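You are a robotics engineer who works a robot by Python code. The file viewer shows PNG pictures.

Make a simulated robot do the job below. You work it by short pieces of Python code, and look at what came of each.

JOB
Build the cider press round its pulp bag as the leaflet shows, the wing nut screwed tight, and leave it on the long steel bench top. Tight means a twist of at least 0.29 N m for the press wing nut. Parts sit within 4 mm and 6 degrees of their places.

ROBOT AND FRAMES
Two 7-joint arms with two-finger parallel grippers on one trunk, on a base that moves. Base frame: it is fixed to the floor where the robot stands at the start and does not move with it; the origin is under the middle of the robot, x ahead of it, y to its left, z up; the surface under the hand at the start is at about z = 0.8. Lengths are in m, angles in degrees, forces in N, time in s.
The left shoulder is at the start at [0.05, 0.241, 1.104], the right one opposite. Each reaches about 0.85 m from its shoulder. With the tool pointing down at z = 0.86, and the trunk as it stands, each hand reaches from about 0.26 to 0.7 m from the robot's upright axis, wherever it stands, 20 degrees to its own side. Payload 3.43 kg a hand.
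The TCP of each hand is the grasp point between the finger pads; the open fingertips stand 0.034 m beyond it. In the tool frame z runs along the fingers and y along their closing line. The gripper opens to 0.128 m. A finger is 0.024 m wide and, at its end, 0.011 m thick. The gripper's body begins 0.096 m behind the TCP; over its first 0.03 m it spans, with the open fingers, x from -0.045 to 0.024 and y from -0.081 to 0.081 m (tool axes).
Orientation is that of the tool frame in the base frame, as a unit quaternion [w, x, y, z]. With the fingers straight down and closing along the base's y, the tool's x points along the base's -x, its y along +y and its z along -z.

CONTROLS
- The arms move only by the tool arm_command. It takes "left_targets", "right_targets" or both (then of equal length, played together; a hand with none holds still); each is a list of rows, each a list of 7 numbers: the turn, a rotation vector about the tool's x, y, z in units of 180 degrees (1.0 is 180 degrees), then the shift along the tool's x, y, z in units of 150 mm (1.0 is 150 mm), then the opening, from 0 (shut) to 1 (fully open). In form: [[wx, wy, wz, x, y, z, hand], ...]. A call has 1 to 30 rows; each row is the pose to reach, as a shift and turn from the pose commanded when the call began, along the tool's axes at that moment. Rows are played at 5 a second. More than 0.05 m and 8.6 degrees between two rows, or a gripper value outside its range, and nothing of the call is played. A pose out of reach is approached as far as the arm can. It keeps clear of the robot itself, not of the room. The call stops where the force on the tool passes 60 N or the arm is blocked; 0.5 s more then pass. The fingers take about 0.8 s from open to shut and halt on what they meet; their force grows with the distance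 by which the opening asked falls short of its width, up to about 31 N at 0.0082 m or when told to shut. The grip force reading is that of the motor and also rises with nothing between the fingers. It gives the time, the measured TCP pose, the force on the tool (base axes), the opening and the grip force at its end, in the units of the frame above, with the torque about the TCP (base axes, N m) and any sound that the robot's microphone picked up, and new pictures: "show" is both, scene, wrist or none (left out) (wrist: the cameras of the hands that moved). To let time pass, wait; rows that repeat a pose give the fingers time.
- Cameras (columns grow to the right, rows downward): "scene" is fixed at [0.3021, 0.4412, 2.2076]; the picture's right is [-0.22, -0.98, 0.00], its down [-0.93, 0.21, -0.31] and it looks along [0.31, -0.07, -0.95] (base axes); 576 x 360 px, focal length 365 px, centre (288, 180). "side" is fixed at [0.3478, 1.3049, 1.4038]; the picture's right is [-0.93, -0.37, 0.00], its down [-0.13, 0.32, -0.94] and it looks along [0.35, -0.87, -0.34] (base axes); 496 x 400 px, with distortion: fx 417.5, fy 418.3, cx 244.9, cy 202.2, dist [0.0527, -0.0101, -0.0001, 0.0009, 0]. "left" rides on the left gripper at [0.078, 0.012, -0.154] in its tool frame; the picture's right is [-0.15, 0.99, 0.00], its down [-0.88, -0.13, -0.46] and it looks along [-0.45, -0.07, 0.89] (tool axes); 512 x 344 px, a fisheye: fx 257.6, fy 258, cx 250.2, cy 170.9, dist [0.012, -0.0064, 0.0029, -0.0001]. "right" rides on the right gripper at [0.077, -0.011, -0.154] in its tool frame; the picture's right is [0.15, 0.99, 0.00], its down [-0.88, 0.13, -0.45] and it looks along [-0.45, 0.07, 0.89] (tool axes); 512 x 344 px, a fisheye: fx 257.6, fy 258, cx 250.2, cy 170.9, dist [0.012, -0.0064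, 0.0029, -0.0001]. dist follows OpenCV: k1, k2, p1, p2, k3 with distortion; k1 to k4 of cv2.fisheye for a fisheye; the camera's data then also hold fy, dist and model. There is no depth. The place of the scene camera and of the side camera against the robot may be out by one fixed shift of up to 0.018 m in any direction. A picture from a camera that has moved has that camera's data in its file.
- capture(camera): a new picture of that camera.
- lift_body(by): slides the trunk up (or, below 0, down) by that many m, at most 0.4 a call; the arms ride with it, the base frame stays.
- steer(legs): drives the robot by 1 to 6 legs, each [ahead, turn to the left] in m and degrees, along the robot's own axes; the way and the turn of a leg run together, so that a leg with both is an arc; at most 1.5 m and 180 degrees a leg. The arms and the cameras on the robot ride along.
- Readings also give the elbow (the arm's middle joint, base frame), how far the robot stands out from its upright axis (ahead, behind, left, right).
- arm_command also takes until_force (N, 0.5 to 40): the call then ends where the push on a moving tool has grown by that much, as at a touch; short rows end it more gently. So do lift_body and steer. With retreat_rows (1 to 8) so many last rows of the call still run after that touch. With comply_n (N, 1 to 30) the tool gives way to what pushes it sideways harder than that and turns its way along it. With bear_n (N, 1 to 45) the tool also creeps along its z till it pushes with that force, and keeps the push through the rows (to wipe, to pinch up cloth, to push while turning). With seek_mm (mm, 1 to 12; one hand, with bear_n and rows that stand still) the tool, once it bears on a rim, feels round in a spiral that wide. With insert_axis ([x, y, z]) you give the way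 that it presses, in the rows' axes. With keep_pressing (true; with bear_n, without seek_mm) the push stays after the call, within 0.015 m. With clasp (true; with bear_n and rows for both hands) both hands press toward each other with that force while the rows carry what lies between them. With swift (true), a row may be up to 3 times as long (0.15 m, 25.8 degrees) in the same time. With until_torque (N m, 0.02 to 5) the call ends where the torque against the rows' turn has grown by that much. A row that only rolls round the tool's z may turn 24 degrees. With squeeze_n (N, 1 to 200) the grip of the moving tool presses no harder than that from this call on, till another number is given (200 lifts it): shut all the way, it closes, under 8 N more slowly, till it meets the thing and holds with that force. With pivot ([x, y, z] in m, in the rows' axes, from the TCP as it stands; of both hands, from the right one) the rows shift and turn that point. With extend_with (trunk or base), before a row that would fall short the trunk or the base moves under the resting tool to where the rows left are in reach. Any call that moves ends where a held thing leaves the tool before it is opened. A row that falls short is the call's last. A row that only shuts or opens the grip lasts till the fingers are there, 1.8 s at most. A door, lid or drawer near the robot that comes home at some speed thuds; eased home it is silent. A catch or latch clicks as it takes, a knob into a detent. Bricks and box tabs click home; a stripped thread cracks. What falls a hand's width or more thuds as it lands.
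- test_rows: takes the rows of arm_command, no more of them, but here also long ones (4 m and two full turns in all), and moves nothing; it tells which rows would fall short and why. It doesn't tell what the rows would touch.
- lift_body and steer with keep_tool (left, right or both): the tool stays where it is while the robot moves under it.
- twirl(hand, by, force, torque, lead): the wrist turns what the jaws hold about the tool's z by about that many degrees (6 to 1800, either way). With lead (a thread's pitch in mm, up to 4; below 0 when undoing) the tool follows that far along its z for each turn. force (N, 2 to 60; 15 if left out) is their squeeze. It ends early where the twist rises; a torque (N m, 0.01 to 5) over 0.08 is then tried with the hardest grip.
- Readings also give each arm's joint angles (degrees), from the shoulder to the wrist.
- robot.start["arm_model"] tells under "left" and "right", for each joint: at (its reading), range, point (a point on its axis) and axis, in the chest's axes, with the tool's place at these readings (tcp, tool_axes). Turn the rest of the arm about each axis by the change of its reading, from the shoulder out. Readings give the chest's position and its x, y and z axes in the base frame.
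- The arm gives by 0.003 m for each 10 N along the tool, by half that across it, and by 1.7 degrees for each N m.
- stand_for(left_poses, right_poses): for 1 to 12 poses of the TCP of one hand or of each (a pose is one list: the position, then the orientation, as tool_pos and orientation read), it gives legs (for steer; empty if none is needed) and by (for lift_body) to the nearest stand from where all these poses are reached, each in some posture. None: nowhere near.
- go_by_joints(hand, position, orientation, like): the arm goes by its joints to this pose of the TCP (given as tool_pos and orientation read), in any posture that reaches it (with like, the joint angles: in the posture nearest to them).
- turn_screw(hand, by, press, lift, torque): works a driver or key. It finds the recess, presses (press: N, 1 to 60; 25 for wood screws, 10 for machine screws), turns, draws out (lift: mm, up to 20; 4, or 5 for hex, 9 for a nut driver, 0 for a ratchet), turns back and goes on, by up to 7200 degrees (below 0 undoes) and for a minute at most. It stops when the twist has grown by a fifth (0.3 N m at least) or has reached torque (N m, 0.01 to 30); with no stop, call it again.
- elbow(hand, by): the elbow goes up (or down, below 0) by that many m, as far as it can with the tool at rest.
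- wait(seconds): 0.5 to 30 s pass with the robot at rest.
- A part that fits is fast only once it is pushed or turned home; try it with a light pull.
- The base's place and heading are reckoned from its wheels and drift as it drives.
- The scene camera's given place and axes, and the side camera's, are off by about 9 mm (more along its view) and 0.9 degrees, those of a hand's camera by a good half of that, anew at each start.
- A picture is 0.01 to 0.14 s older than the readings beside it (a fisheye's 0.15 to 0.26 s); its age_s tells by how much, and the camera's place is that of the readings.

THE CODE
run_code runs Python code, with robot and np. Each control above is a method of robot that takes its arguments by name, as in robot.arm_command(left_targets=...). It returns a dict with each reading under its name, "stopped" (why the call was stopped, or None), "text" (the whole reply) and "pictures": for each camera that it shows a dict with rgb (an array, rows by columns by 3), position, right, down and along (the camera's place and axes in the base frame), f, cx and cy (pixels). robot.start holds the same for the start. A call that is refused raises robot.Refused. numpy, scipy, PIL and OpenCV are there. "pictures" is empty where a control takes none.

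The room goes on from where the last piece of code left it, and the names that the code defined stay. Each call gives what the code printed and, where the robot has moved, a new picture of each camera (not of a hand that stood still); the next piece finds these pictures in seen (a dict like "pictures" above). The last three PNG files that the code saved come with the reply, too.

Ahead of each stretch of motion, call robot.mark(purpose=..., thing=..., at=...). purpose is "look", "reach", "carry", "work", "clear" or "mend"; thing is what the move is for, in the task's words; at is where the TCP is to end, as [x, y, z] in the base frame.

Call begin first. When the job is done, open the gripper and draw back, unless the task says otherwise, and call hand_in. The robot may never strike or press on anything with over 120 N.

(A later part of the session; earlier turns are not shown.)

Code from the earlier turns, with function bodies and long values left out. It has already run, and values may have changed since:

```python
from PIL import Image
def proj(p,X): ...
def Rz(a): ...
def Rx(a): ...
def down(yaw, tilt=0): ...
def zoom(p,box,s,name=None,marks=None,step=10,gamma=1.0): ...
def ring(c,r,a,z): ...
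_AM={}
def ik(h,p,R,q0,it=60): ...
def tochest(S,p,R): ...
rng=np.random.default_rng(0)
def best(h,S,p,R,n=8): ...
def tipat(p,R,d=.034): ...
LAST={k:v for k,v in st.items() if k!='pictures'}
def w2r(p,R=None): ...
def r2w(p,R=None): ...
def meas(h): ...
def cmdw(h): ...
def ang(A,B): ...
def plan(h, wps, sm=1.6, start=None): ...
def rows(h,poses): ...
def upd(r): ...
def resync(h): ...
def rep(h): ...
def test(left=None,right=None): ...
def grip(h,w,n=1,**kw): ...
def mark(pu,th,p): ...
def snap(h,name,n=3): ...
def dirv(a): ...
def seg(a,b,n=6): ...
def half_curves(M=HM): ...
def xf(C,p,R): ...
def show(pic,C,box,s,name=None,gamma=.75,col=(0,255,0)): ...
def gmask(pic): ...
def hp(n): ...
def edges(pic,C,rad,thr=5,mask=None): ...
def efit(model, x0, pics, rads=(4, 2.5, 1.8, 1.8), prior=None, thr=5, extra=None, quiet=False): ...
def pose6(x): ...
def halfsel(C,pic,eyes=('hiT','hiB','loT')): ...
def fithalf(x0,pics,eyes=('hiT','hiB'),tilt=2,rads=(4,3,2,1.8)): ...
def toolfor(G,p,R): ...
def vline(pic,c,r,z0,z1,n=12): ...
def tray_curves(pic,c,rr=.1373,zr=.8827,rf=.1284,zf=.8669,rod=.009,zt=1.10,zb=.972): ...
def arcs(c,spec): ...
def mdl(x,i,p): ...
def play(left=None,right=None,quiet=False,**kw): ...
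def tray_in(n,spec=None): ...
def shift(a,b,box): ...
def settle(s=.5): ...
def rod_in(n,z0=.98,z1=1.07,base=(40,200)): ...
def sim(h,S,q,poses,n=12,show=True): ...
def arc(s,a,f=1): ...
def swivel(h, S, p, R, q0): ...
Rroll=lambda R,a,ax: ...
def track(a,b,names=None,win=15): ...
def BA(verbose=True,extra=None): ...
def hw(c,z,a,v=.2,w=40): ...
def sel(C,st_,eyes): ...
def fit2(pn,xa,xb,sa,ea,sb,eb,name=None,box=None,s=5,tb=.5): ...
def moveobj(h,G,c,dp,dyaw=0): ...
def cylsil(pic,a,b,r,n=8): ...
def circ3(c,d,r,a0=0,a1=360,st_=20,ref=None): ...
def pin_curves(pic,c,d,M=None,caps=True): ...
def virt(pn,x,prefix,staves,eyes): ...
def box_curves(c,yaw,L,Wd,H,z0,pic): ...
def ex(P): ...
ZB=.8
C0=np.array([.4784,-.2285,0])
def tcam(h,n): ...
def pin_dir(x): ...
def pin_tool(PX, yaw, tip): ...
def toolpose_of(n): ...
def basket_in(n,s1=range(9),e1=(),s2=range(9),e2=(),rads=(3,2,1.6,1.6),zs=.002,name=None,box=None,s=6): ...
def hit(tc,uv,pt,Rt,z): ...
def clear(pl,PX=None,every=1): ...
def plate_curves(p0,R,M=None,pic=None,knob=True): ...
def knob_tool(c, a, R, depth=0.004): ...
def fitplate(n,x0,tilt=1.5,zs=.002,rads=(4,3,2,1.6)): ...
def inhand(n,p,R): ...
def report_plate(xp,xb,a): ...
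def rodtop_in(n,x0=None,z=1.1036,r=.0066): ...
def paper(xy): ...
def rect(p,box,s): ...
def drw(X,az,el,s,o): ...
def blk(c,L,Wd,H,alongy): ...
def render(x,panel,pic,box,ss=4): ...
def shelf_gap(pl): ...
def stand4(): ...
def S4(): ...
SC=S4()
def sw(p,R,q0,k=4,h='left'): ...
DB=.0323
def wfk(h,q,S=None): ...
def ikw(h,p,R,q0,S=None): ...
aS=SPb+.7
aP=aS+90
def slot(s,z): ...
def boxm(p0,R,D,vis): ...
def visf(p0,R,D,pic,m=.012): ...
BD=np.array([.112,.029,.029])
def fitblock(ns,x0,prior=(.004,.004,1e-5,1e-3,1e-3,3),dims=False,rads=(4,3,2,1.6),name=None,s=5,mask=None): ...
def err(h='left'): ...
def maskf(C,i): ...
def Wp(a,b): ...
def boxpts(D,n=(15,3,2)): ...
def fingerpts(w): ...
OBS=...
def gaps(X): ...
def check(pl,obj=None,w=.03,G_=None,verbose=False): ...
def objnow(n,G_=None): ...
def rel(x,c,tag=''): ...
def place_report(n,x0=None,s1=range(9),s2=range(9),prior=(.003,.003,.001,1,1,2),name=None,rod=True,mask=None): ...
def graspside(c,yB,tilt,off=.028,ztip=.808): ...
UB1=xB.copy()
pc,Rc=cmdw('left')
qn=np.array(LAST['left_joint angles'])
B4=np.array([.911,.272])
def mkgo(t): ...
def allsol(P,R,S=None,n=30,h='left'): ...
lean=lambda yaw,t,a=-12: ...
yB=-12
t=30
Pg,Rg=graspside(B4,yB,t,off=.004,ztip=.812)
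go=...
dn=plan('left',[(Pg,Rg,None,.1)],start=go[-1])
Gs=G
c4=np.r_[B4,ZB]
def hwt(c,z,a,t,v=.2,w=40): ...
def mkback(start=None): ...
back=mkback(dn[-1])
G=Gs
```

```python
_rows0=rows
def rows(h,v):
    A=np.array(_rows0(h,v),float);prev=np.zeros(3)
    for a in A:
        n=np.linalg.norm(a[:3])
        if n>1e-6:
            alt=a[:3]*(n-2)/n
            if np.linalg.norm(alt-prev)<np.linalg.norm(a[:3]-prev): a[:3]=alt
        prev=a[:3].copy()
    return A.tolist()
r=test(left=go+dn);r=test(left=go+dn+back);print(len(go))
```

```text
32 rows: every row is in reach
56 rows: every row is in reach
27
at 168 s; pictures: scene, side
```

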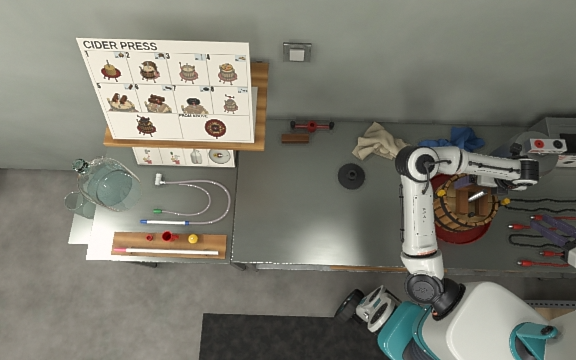

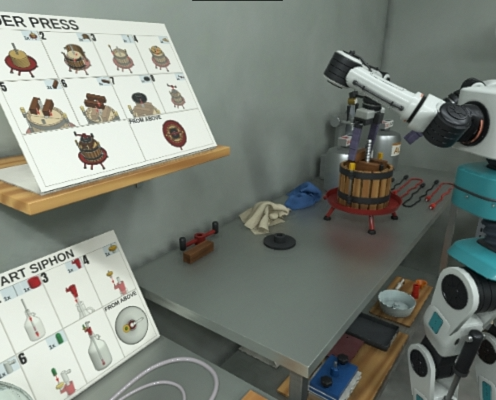

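```python
mark('clear','block',pc+[0,0,.05])
grip('left',.128,quiet=True);snap('left','L52')
t=28;Pg,Rg=graspside(B4,yB,t,off=.004,ztip=.812)
go=plan('left',[(pc-Rc[:,2]*.02+[0,0,.035],Rc,.128,.13),(np.r_[Wp(.10,.02),1.135],lean(172,10),.128,.2),((.64,-.13,1.10),lean(215,14),.128,.235,42),((.71,.02,1.03),lean(268,22),.128,.235,42),((.79,.18,.96),lean(320,27),.128,.235,42),(Pg-Rg[:,2]*.055+[0,0,.005],Rg,.128,.2,42)])
check(go);r=test(left=go)
if 'every row' in r['text']:
    mark('reach','block',go[-1][0])
    r=play(left=go,quiet=True);settle();rep('left');snap('left','L53',5)
    xB=fitblock('L53',[*B4,ZB,0,0,78],dims=True,name='a.png');xB=fitblock('L53',xB[:6])
    zoom(hp('L53'),(60,80,400,290),4,'b.png')
_=place_report('L52',UB1)
```

```text
info  ['left_mean force: [-0.2, -0.29, 0.09]', 'right_mean force: [-0.09, 0.03, 0.02]', "left joints allow a turn about the tool's z of: [80.0, -270.0]", 'stops so far: 1']
{'hand-pinL': 22, 'hand-pinR': 28, 'hand-basket': 32} shelf 0.054
28 rows: every row is in reach
info  ["left joints allow a turn about the tool's z of: [160.0, -240.0]", 'stops so far: 1']
left t 175.0 p [0.8724 0.2793 0.8925] err mm [-1.7 -0.6 -3.1] deg [-0.3  0.2  0. ] F [0.1, 0.6, -0.3] T [0.01, -0.05, 0.04] w 0.1279 gf 0.1 
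   q [-18.2, 58.4, 54.6, 58.0, 53.8, -71.0, -13.9] elbow [0.4688 0.2805 1.0734]
edges [77] rms 0.37 x [ 0.9103  0.2741  0.8    -0.     -0.     77.2869  0.1117  0.0302  0.0282] sig [0.0003 0.0002 0.     0.001  0.001  0.2425 0.0004 0.0004 0.0003]
edges [77] rms 0.44 x [ 0.9098  0.274   0.8    -0.     -0.     77.3545] sig [0.0002 0.0002 0.     0.001  0.001  0.2696]
edges [69] rms 0.34 x [ 0.507  -0.2399  1.0267 -0.5055 -1.3523 68.9694] sig [0.0002 0.0002 0.0004 0.7771 0.4506 0.2483]
edges [304] rms 0.5 x [-0.0012  0.0002 -0.0011  0.7847] sig [0.0001 0.0001 0.0001 0.0405]
hand vs basket along 31.9 across -0.1 z 1.0264 yaw-aS -0.0
fit vs basket along 32.0 across -0.2 z 1.0267 yaw-aS -0.1
edges [24] rms 0.26 x [ 0.4767 -0.2285  0.0072] sig [0.0001 0.0001 0.0001]
fit vs rod along 32.4 across 0.2 z 1.0267 yaw-aS -0.1
at 175 s; pictures: scene, left, side, a.png, b.png
```

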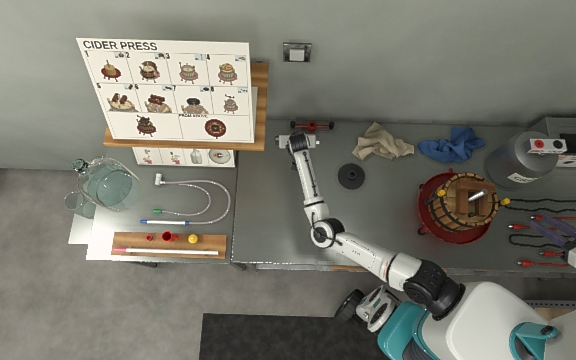

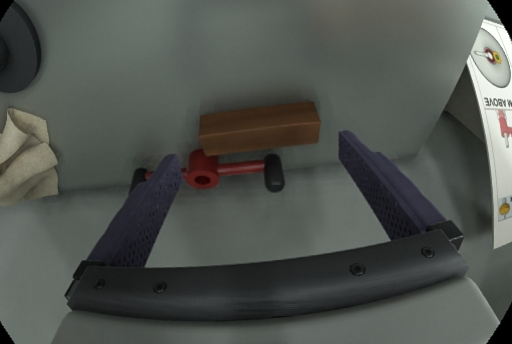

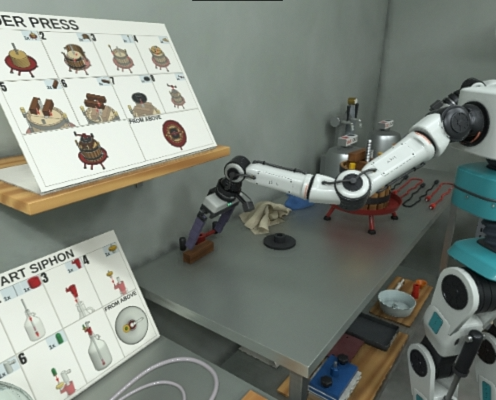

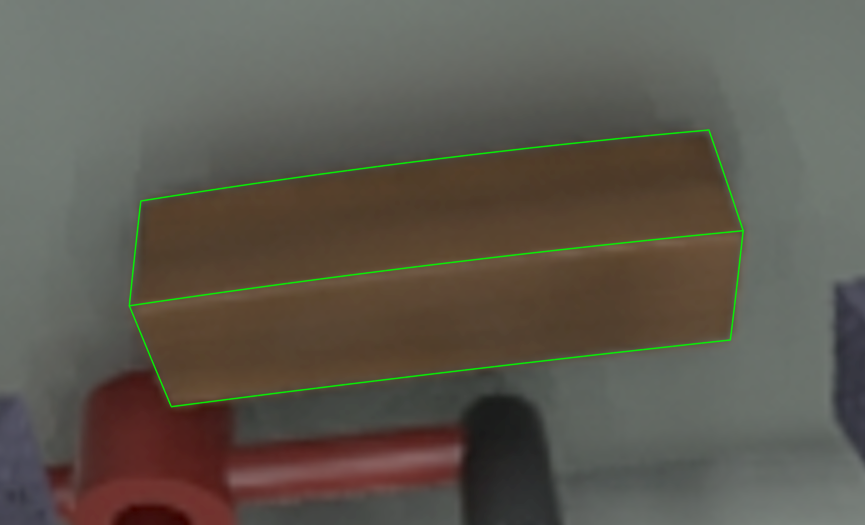

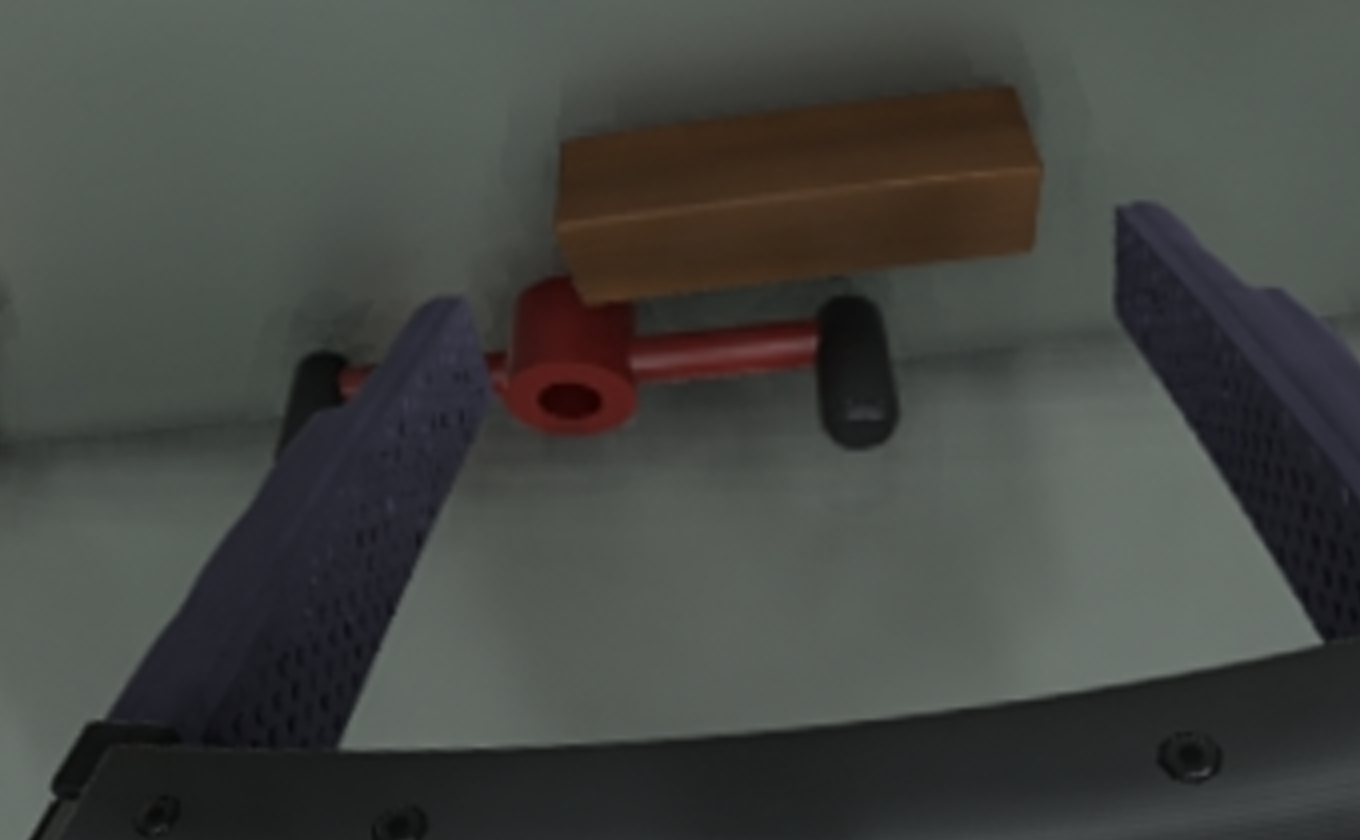

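```python
yB=xB[5]-90;Pg,Rg=graspside(xB[:2],yB,t,off=.003,ztip=.8125);Pg=Pg-err()*[.7,.7,.8]
mark('reach','block',Pg)
play(left=plan('left',[(Pg-Rg[:,2]*.028,Rg,.128,.12),(Pg,Rg,.128,.08)]),quiet=True)
grip('left',0,quiet=True);settle();rep('left');snap('left','L54',5)
xB=fitblock('L54',xB,name='a.png')
G=inhand('L54',*pose6(xB));print(G)
B4=xB[:2].copy()
pl=plan('left',[hwt(B4+[-.025,.005],.84,xB[5],0,.14),hwt((.76,.15),.93,76,5,.22),hwt((.58,-.02),1.06,72,18,.22),hwt(Wp(-.054,.11),1.082,aP,16),hwt(Wp(-.052,.008),1.07,aP,3,.16),hwt(Wp(-DB-.004,.002),1.055,aP,0,.12),hwt(Wp(-DB-.003,.002),1.036,aP,0,.07)])
check(pl,boxpts(BD),w=.112);r=test(left=pl)
```

```text
info  ["left joints allow a turn about the tool's z of: [150.0, -210.0]", 'stops so far: 1']
info  ['left_mean force: [-0.27, -0.07, 0.2]', 'right_mean force: [0.42, 0.02, -0.06]', "left joints allow a turn about the tool's z of: [150.0, -210.0]", 'stops so far: 1']
left t 178.0 p [0.8975 0.2763 0.8424] err mm [-0.8 -1.  -2.6] deg [-0.3  0.3  0.2] F [0.5, -0.3, -0.2] T [-0.02, 0.0, 0.02] w 0.111 gf 31.3 
   q [-3.2, 61.1, 40.2, 39.3, 55.3, -61.6, -22.6] elbow [0.4977 0.25   1.0779]
edges [69] rms 0.46 x [ 0.9106  0.2731  0.8    -0.      0.     77.5924] sig [0.0002 0.0002 0.     0.001  0.001  0.2498]
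(array([ 0.0078, -0.0004,  0.0432]), array([[-0.0008,  0.8846, -0.4664],
       [ 1.    , -0.0013, -0.0043],
       [-0.0044, -0.4664, -0.8846]]))
{'hand-rod': 31, 'hand-pinL': 36, 'hand-pinR': 39, 'hand-basket': 32, 'obj-rod': 12, 'obj-pinL': 30, 'obj-pinR': 45, 'obj-knobN': 14, 'obj-basket': 27} shelf 0.053
24 rows: every row is in reach
at 178 s; pictures: scene, left, side, a.png
```

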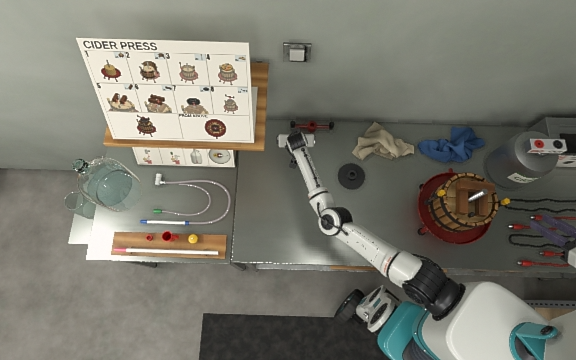

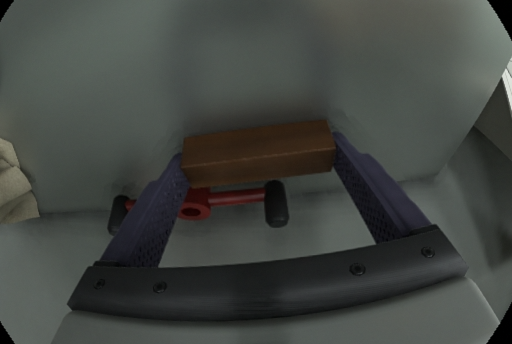

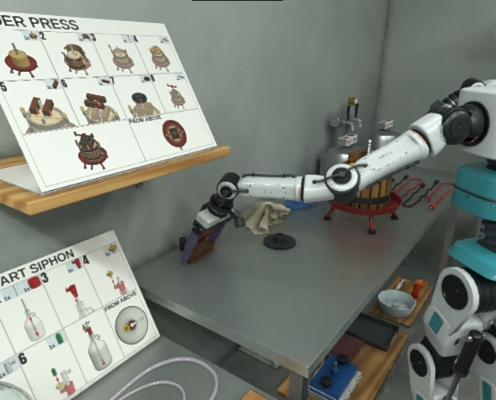

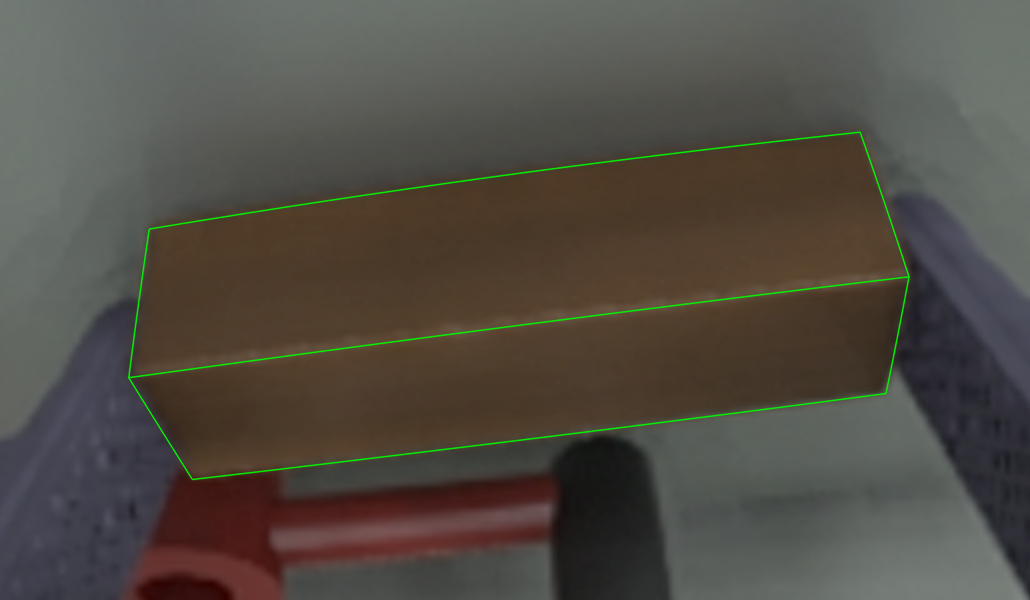

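```python
mark('carry','block',pl[-1][0]-[0,0,.01])
r=play(left=pl,quiet=True);settle();rep('left');snap('left','L55');snap('right','R55')
xB,xb,o=place_report('L55',name='a.png')
zoom(hp('L55'),(90,20,430,280),3,'b.png');zoom(hp('R55'),(220,40,440,260),4,'c.png');
```

```text
info  ["left joints allow a turn about the tool's z of: [290.0, -50.0]", 'stops so far: 1']
left t 183.6 p [ 0.4354 -0.2125  1.0796] err mm [ 1.4 -3.8  1.7] deg [0.3 0.2 0.2] F [-0.3, 0.2, -0.9] T [0.0, 0.0, -0.03] w 0.111 gf 31.2 
   q [-46.9, 141.7, 61.5, 132.6, 90.7, -82.4, 120.3] elbow [0.5232 0.0405 1.3838]
edges [65] rms 0.48 x [ 0.4477 -0.2166  1.038   0.4576  1.5321 68.2657] sig [0.0004 0.0002 0.0004 0.5534 0.4672 0.7384]
edges [227] rms 0.54 x [0.0022 0.0003 0.0001 0.8846] sig [0.0001 0.0001 0.0001 0.0592]
hand vs basket along -32.4 across -0.3 z 1.0363 yaw-aS 0.2
fit vs basket along -34.8 across -0.9 z 1.0380 yaw-aS -0.8
edges [19] rms 0.56 x [ 0.4785 -0.2264  0.0081] sig [0.0007 0.0004 0.0004]
fit vs rod along -32.2 across -1.8 z 1.0380 yaw-aS -0.8
at 184 s; pictures: scene, left, side, a.png, b.png, c.png
```

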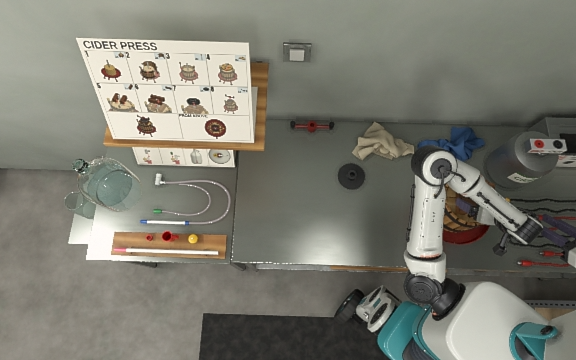

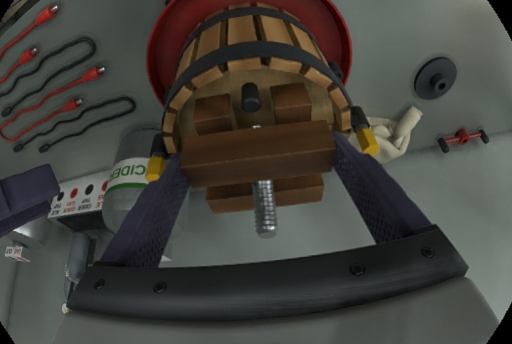

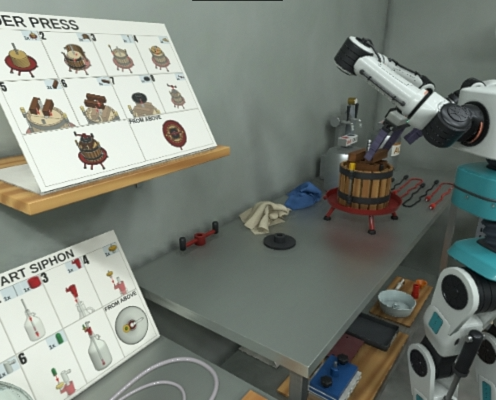

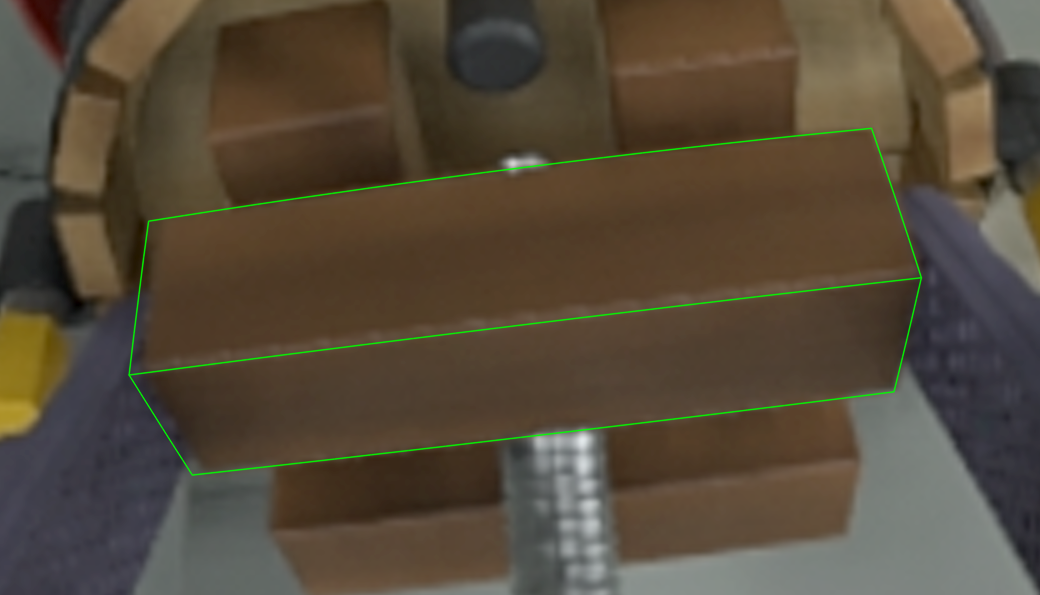

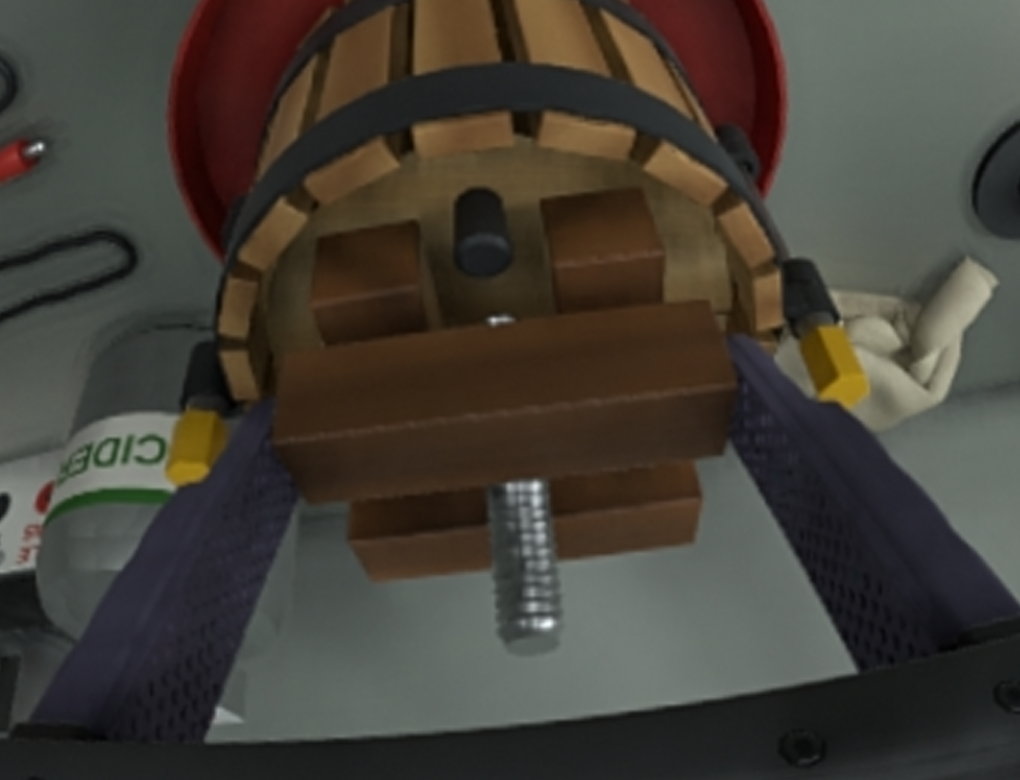

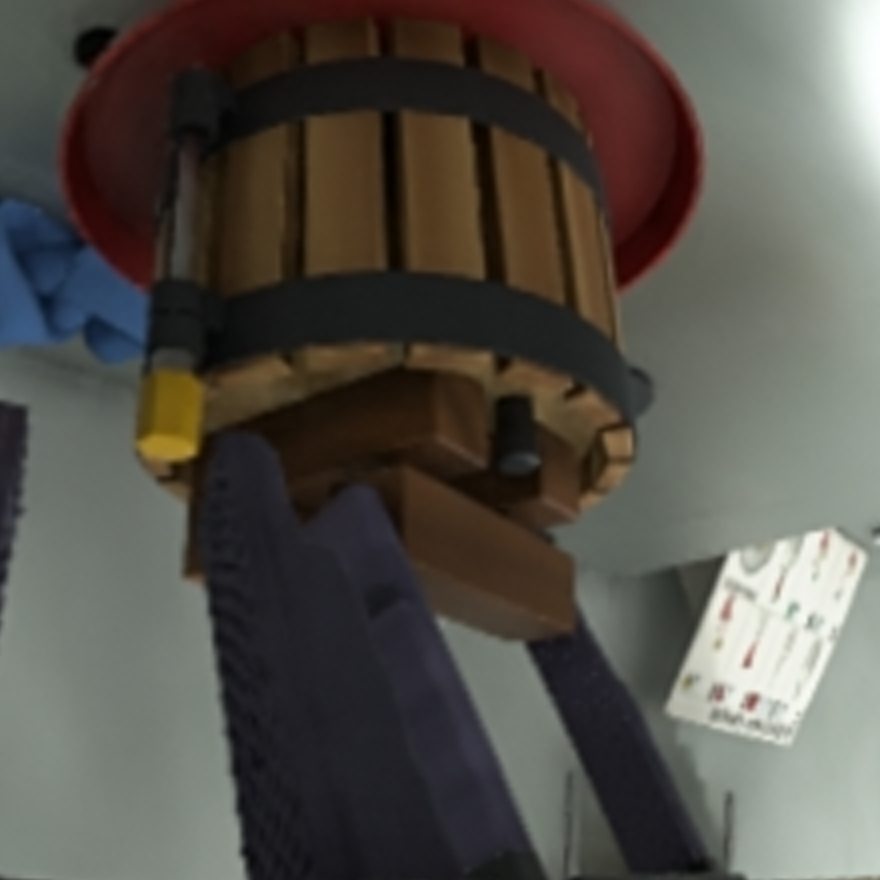

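```python
x0=objnow('L55')
dp=.0003*dirv(aS)-.0003*dirv(aP)
p1,R1=moveobj('left',G,x0[:3],dp+[0,0,-.006],-.1)
r=play(left=plan('left',[(p1,R1,None,.03),(p1+[0,0,-.009],R1,None,.015)]),until_force=3,quiet=True);settle();rep('left')
snap('left','L56');snap('right','R56')
x0=objnow('L56');xb=basket_in('L56',name='c.png',box=(130,40,380,220),s=4)
xB=fitblock('L56',np.r_[x0[:2],1.0265+xb[2]+.0008,0,0,x0[5]],prior=(.003,.003,.0002,.2,.2,.5),rads=(2,1.6,1.6),name='a.png')
rel(x0,C0+xb[:3],'hand');rel(xB,C0+xb[:3],'fit')
x3=fitblock('L56',np.r_[UB1[:2]+xb[:2],1.0265+xb[2]+.0008,0,0,aP],prior=(.003,.003,.0002,.2,.2,.5),rads=(3,2,1.6,1.6),name='b.png');rel(x3,C0+xb[:3],'block 3');
```

```text
STOP stopped in row 4 (left hand): the force on the tool changed by as much as was asked; the commanded pose now lies on the row's line, as far along as the tool got ["left joints allow a turn about the tool's z of: [290.0, -50.0]", 'stops so far: 1']
left t 185.5 p [ 0.4356 -0.2113  1.0695] err mm [ 1.4 -2.3 -0. ] deg [0.1 0.2 0.2] F [0.0, 0.8, 0.3] T [-0.04, -0.01, 0.01] w 0.111 gf 31.0 
   q [-47.7, 142.3, 60.6, 133.3, 89.3, -81.5, 121.9] elbow [0.5198 0.0354 1.3829]
edges [213] rms 0.58 x [ 0.0009  0.0008 -0.0005  0.7834] sig [0.0001 0.0001 0.0002 0.0613]
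edges [65] rms 0.56 x [ 0.4473 -0.2158  1.0269  0.0516 -0.0114 68.9409] sig [0.0003 0.0002 0.0002 0.1824 0.1913 0.295 ]
hand along -34.4 across -0.3 z 1.0269 yaw-aS 0.2
fit along -34.2 across -0.3 z 1.0269 yaw-aS -0.1
edges [55] rms 0.46 x [ 0.5107 -0.2398  1.0267 -0.0547 -0.1528 69.1278] sig [0.0004 0.0002 0.0002 0.1671 0.1786 0.3562]
block 3 along 33.6 across -0.1 z 1.0267 yaw-aS 0.1
at 186 s; pictures: scene, left, side, c.png, a.png, b.png
```

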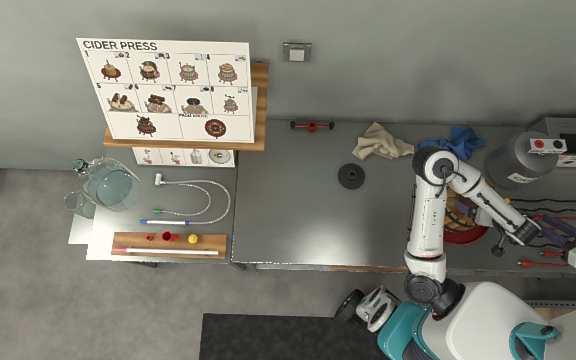

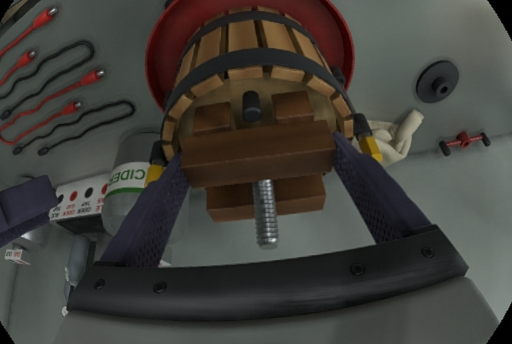

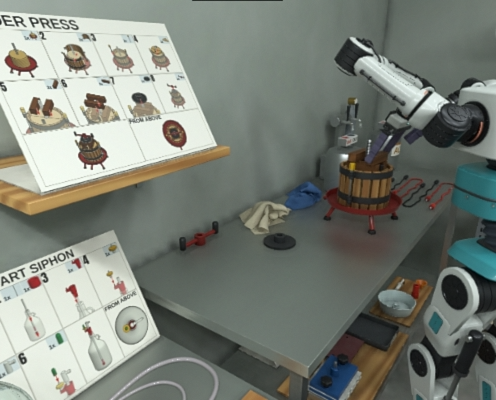

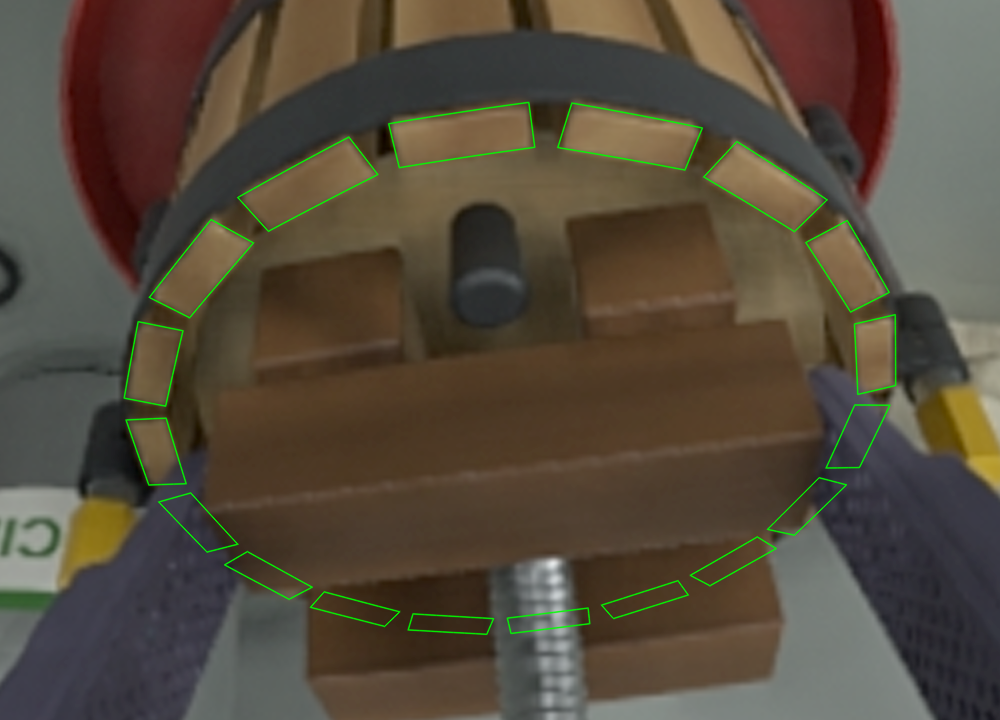

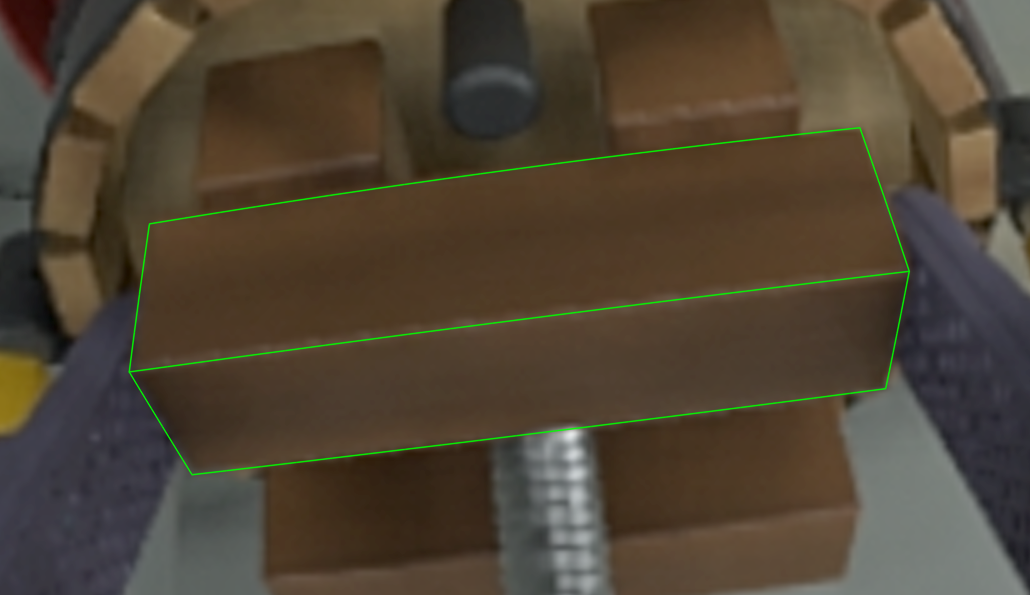

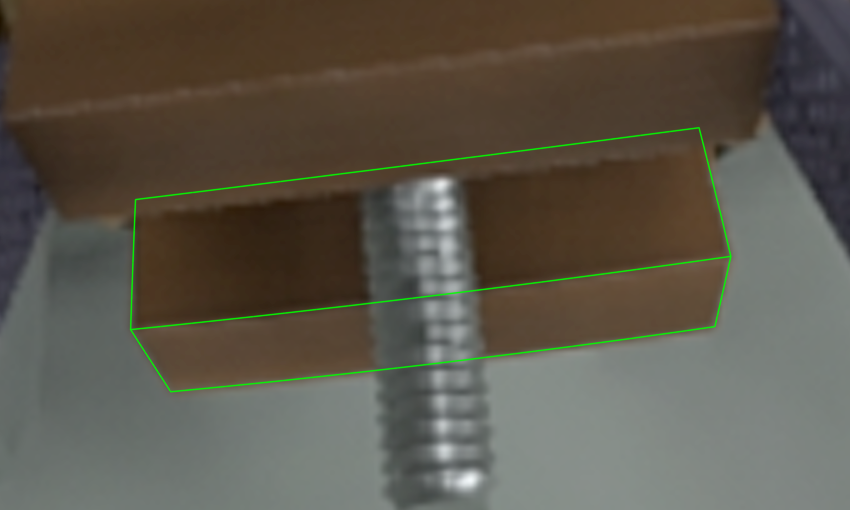

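```python
def endmask(C,i):
    out=[]
    for n,X in C:
        a=(X[:,:2]-C0[:2])@dirv(aS)[:2];k=(a<-.047)&(X[:,2]>1.0)
        if k.sum()>=2: out.append((n,X[k]))
    return out
for s in(1,-1):
    xl=np.r_[Wp(-.0005,s*DB)+xb[:2],.9972+xb[2]+.0008,0,0,aS]
    p=hp('L56');vs=visf(*pose6(xl),BD,p)
    def m(x,i,p_):
        p0,R=pose6(np.r_[x[:2],xl[2:]]);L,Wd,H=BD;V=lambda i,j,k:p0+R@np.array([i*L/2,j*Wd/2,k*H])
        return [('t',seg(V(-1,-1,1),V(-1,1,1),12)),('b',seg(V(-1,-1,0),V(-1,1,0),12)),('v',seg(V(-1,-1,0),V(-1,-1,1),8)),('v',seg(V(-1,1,0),V(-1,1,1),8))]
    x=efit(m,xl[:2],[p],rads=(3,2,1.6),prior=[.003,.003]);rel(x,C0+xb[:3],'lower %d'%s)
xR=fitblock('R56',xB,prior=(.003,.003,.001,.2,.2,.5),name='a.png');xbR=basket_in('R56',range(9),(),(),());rel(xR,C0+xbR[:3],'right cam');
```

```text
edges [36] rms 0.54 x [ 0.4911 -0.1986] sig [0.0002 0.0002]
lower 1 along 0.6 across 31.4 
edges [35] rms 0.61 x [ 0.4692 -0.2588] sig [0.0002 0.0003]
lower -1 along 1.7 across -32.7 
edges [65] rms 0.49 x [ 0.4478 -0.2138  1.028   0.1421 -0.0741 68.6781] sig [0.0012 0.001  0.0005 0.1784 0.192  0.2753]
edges [156] rms 0.68 x [-0.0045 -0.0053  0.0027 -0.852 ] sig [0.0007 0.0007 0.0005 0.1871]
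right cam along -31.5 across 9.4 z 1.0280 yaw-aS -0.4
at 186 s; pictures: a.png
```

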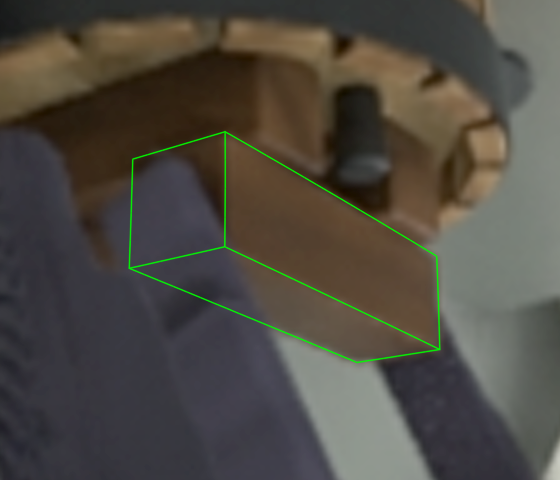

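```python
p1,R1=moveobj('left',G,xB[:3],.003*dirv(aS)+[0,0,.0002],0)
r=play(left=plan('left',[(p1,R1,None,.015)]),quiet=True);settle();rep('left')
snap('left','L57')
x0=objnow('L57');xb=basket_in('L57')
xB=fitblock('L57',np.r_[x0[:2],1.0265+xb[2]+.0008,0,0,x0[5]],prior=(.003,.003,.0002,.2,.2,.5),rads=(2,1.6,1.6))
rel(x0,C0+xb[:3],'hand');rel(xB,C0+xb[:3],'fit')
x3=fitblock('L57',np.r_[UB1[:2]+xb[:2],1.0265+xb[2]+.0008,0,0,aP],prior=(.003,.003,.0002,.2,.2,.5),rads=(3,2,1.6,1.6));rel(x3,C0+xb[:3],'block 3');
for s in(1,-1):
    xl=np.r_[Wp(-.0005,s*DB)+xb[:2],.9972+xb[2]+.0008,0,0,aS];p=hp('L57')
    x=efit(m,xl[:2],[p],rads=(3,2,1.6),prior=[.003,.003]);rel(x,C0+xb[:3],'lower %d'%s)
```

```text
info  ["left joints allow a turn about the tool's z of: [290.0, -50.0]", 'stops so far: 1']
left t 186.9 p [ 0.4383 -0.2121  1.0697] err mm [ 1.3 -2.  -0. ] deg [0.1 0.2 0.2] F [-0.2, 0.6, 1.0] T [-0.03, 0.01, -0.02] w 0.111 gf 31.0 
   q [-47.7, 142.0, 60.3, 133.0, 89.1, -81.4, 121.3] elbow [0.528  0.0383 1.3848]
edges [217] rms 0.54 x [ 0.0019 -0.      0.001   0.7605] sig [0.0001 0.0001 0.0001 0.0588]
edges [67] rms 0.53 x [ 0.4512 -0.2174  1.0284  0.0202  0.0266 69.0371] sig [0.0003 0.0002 0.0002 0.1819 0.1899 0.2933]
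hand along -31.5 across -0.1 z 1.0284 yaw-aS 0.1
fit along -31.2 across -0.0 z 1.0284 yaw-aS -0.0
edges [54] rms 0.46 x [ 0.5115 -0.2406  1.0282 -0.0539 -0.1494 69.0842] sig [0.0004 0.0002 0.0002 0.1678 0.1779 0.352 ]
block 3 along 33.5 across -0.1 z 1.0282 yaw-aS 0.0
edges [36] rms 0.54 x [ 0.492  -0.1992] sig [0.0002 0.0002]
lower 1 along 0.5 across 31.6 
edges [36] rms 0.66 x [ 0.4702 -0.2593] sig [0.0002 0.0003]
lower -1 along 1.6 across -32.4
at 187 s; pictures: scene, side
```

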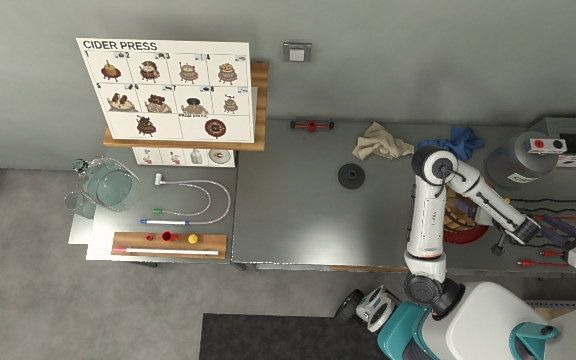

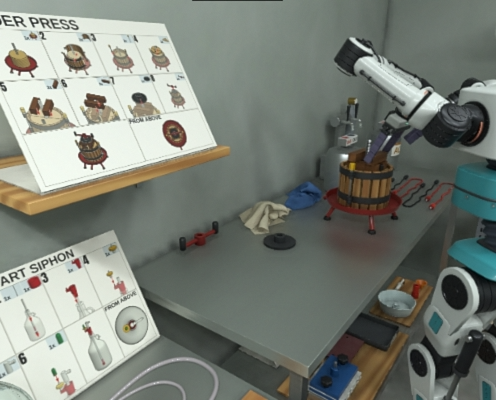

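```python
UB2=xB.copy()
ims=[]
for n in('L36','L45','L50','L56','L46','L57'):
    p=hp(n);c=proj(p,np.array([[.7035,.0877,.81]]))[0];h=40
    ims.append(zoom(p,(int(c[0])-h,int(c[1])-h,int(c[0])+h,int(c[1])+h),5,gamma=.55))
Image.fromarray(np.vstack([np.hstack(ims[:3]),np.hstack(ims[3:])])).save('a.png')
```

```text
at 187 s; pictures: a.png
```

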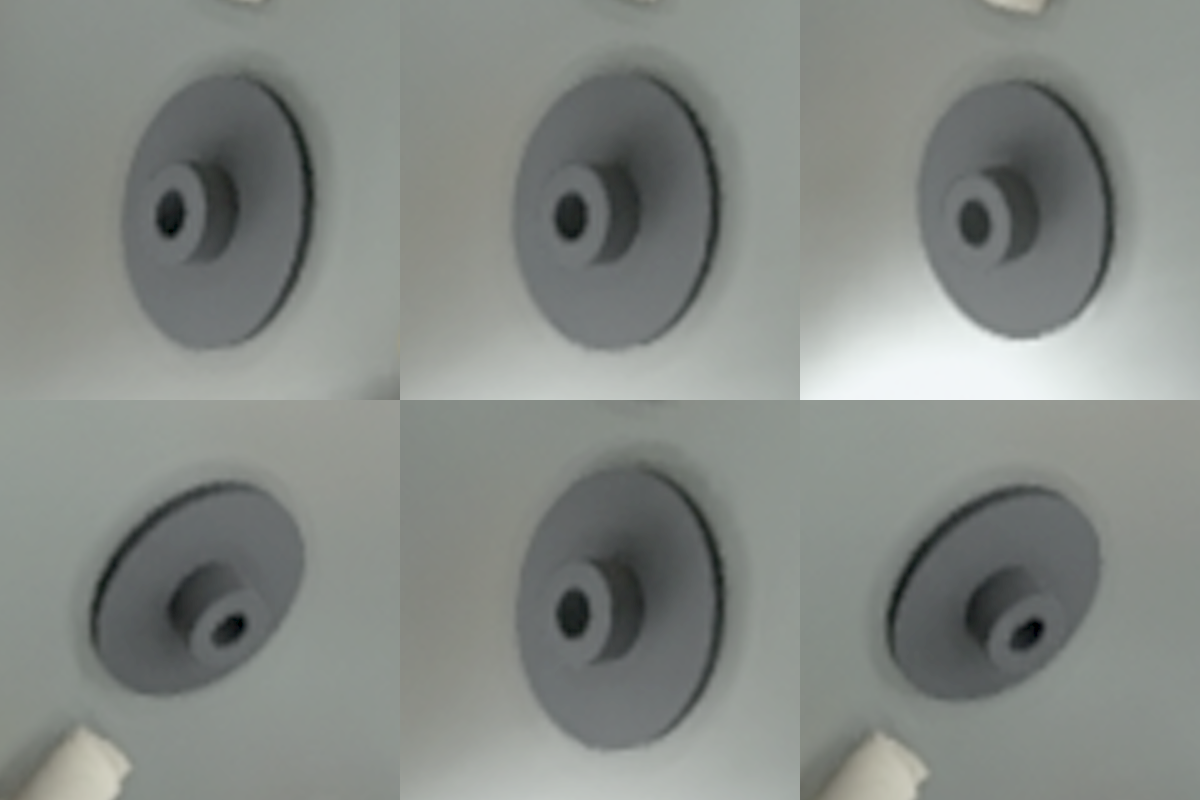

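```python
def disc_curves(p0,R,D,az,parts='tbhoHk'):
    # D: R,t,rh,H,rhole ; az: azimuth of the camera as seen from the disc
    Rr,t,rh,H,ro=D;C=[];full=np.arange(0,361,10)
    if 't' in parts: C.append(('t',ring((0,0),Rr,full,t)))
    if 'b' in parts: C.append(('b',ring((0,0),Rr,az+np.arange(-60,61,10),0)))
    if 'h' in parts: C.append(('h',ring((0,0),rh,az+np.arange(-90,91,15),H)))
    if 'H' in parts: C.append(('H',ring((0,0),rh,az+np.arange(90,271,15),H)))
    if 'k' in parts: C.append(('k',ring((0,0),rh,az+np.arange(-75,76,15),t)))
    if 'o' in parts: C.append(('o',ring((0,0),ro,np.arange(0,361,20),H)))
    return xf(C,p0,R)
def azof(p,c): d=p['position']-np.r_[c[:2],0];return np.degrees(np.arctan2(d[1],d[0]))
ns=('L36','L45','L50','L56','L46','L57');ps=[hp(n) for n in ns];azs=[azof(p,(.7035,.0877)) for p in ps]
md=lambda x,i,p:disc_curves(np.r_[x[5+2*i:7+2*i],ZB],np.eye(3),x[:5],azs[i],'tbhok')
x=efit(md,np.r_[.053,.007,.0185,.027,.0092,np.tile([.7035,.0877],6)],ps,rads=(3,2,1.4,1.2,1.2),prior=[.003,.002,.002,.003,.002]+[.005]*12,thr=3)
DD=x[:5];Dc=x[5:].reshape(-1,2).mean(0);print(DD,Dc)
ims=[]
for i,p in enumerate(ps):
    c=proj(p,np.array([[.7035,.0877,.81]]))[0];h=40
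    ims.append(show(p,md(x,i,p),(int(c[0])-h,int(c[1])-h,int(c[0])+h,int(c[1])+h),5,gamma=.55))
Image.fromarray(np.vstack([np.hstack(ims[:3]),np.hstack(ims[3:])])).save('a.png')
```

```text
edges [88, 87, 87, 88, 87, 88] rms 0.28 x [0.0541 0.0074 0.0197 0.0274 0.0088 0.7019 0.0914 0.7023 0.0908 0.702  0.0906 0.7037 0.0898 0.7016 0.089  0.7055 0.0886] sig [0.0001 0.0003 0.0002 0.0003 0.0001 0.0002 0.0003 0.0002 0.0003 0.0002 0.0003 0.0003 0.0003 0.0002 0.0003 0.0003 0.0003]
[0.0541 0.0074 0.0197 0.0274 0.0088] [0.7028 0.09  ]
at 187 s; pictures: a.png
```

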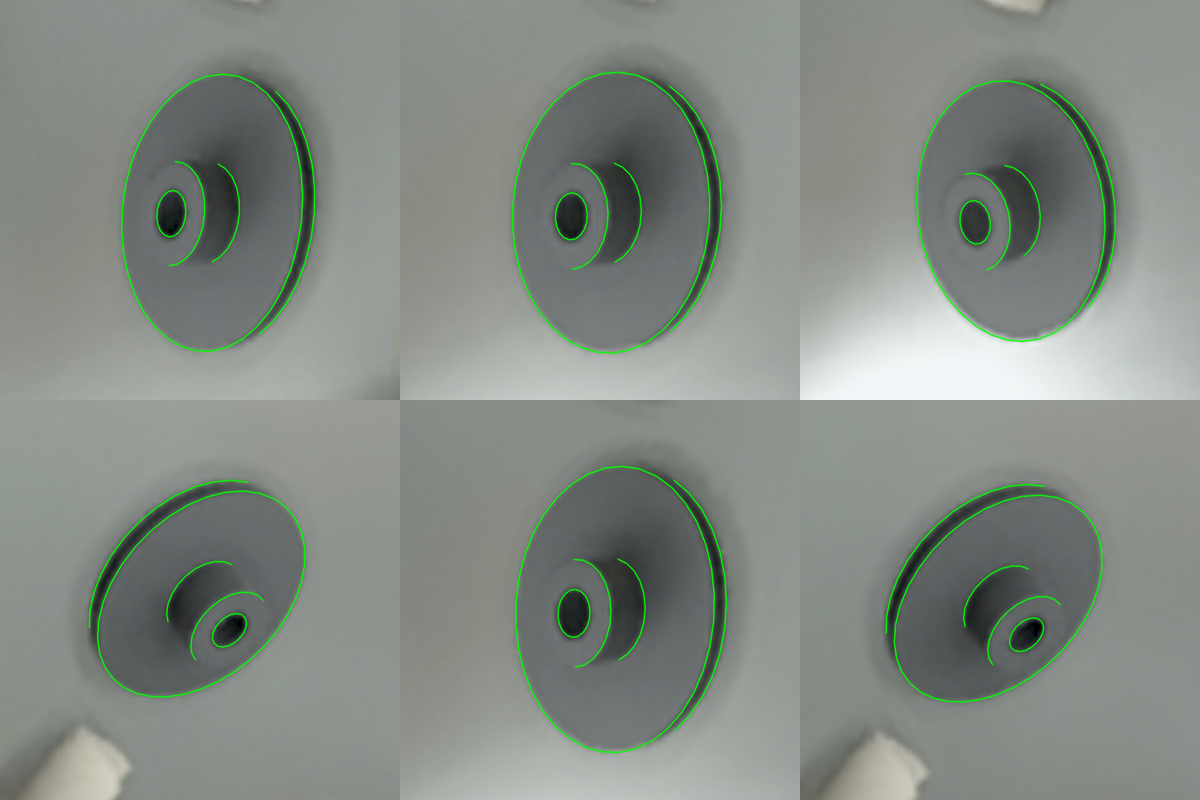

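```python
pc,Rc=cmdw('left');qn=np.array(LAST['left_joint angles'])
for k,(a,b) in {'ubF':(DB,0),'ubN':(-DB,0)}.items():
    for j,s in enumerate(np.linspace(-.042,.042,5)): OBS[k+str(j)]=(Wp(a,s),.0155,1.056)
yD=-14;Pg,Rg=graspside(Dc,yD,0,off=0,ztip=.8108)
go=plan('left',[(pc-Rc[:,2]*.025+[0,0,.03],Rc,.128,.13),(np.r_[Wp(-.055,.09),1.135],down(aS,12),.10,.2),((.58,-.03,1.08),down(-18,4),.075,.235),((.68,.07,.96),down(yD,0),.068,.235),(Pg+[0,0,.05],Rg,.066,.18)],start=(pc,Rc,1))
check(go);r=test(left=go)
if 'every row' in r['text']:
    mark('clear','block',go[2][0]);grip('left',.128,quiet=True);snap('left','L58')
    mark('reach','black disc',go[-1][0])
    r=play(left=go,quiet=True);settle();rep('left');snap('left','L59',5)
    p=hp('L59');az=azof(p,Dc)
    md=lambda x,i,p:disc_curves(np.r_[x[5:7],ZB],np.eye(3),x[:5],az,'thHok')
    x=efit(md,np.r_[DD,Dc],[p],rads=(5,3,2,1.6),prior=[.0005,.0005,.001,.0005,.001,.005,.005],thr=3)
    show(p,md(x,0,p),(170,40,340,210),5,'a.png',gamma=.55)
```

```text
{'hand-rod': 23, 'hand-pinL': 29, 'hand-pinR': 32, 'hand-ubF0': 41, 'hand-ubF4': 42, 'hand-ubN0': 4, 'hand-ubN1': 25, 'hand-ubN2': 38, 'hand-ubN3': 30, 'hand-ubN4': 9, 'hand-basket': 32} shelf 0.276
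16 rows: every row is in reach
info  ['left_mean force: [-0.2, -0.2, -0.16]', 'right_mean force: [-0.1, 0.21, -0.12]', "left joints allow a turn about the tool's z of: [290.0, -50.0]", 'stops so far: 1']
info  ["left joints allow a turn about the tool's z of: [200.0, -140.0]", 'stops so far: 1']
left t 191.8 p [0.7025 0.0889 0.8946] err mm [-0.3 -1.1 -0.2] deg [-0.2 -0.1 -0.2] F [0.4, 0.2, -1.0] T [0.02, -0.02, -0.01] w 0.0671 gf 0.1 
   q [-47.2, 75.5, 41.7, 94.4, 79.8, -84.2, 34.4] elbow [0.4894 0.3006 1.164 ]
edges [80] rms 0.32 x [0.054  0.0075 0.0196 0.0273 0.0097 0.7028 0.0899] sig [0.0002 0.0004 0.0002 0.0004 0.0001 0.0002 0.0001]
at 192 s; pictures: scene, left, side, a.png
```

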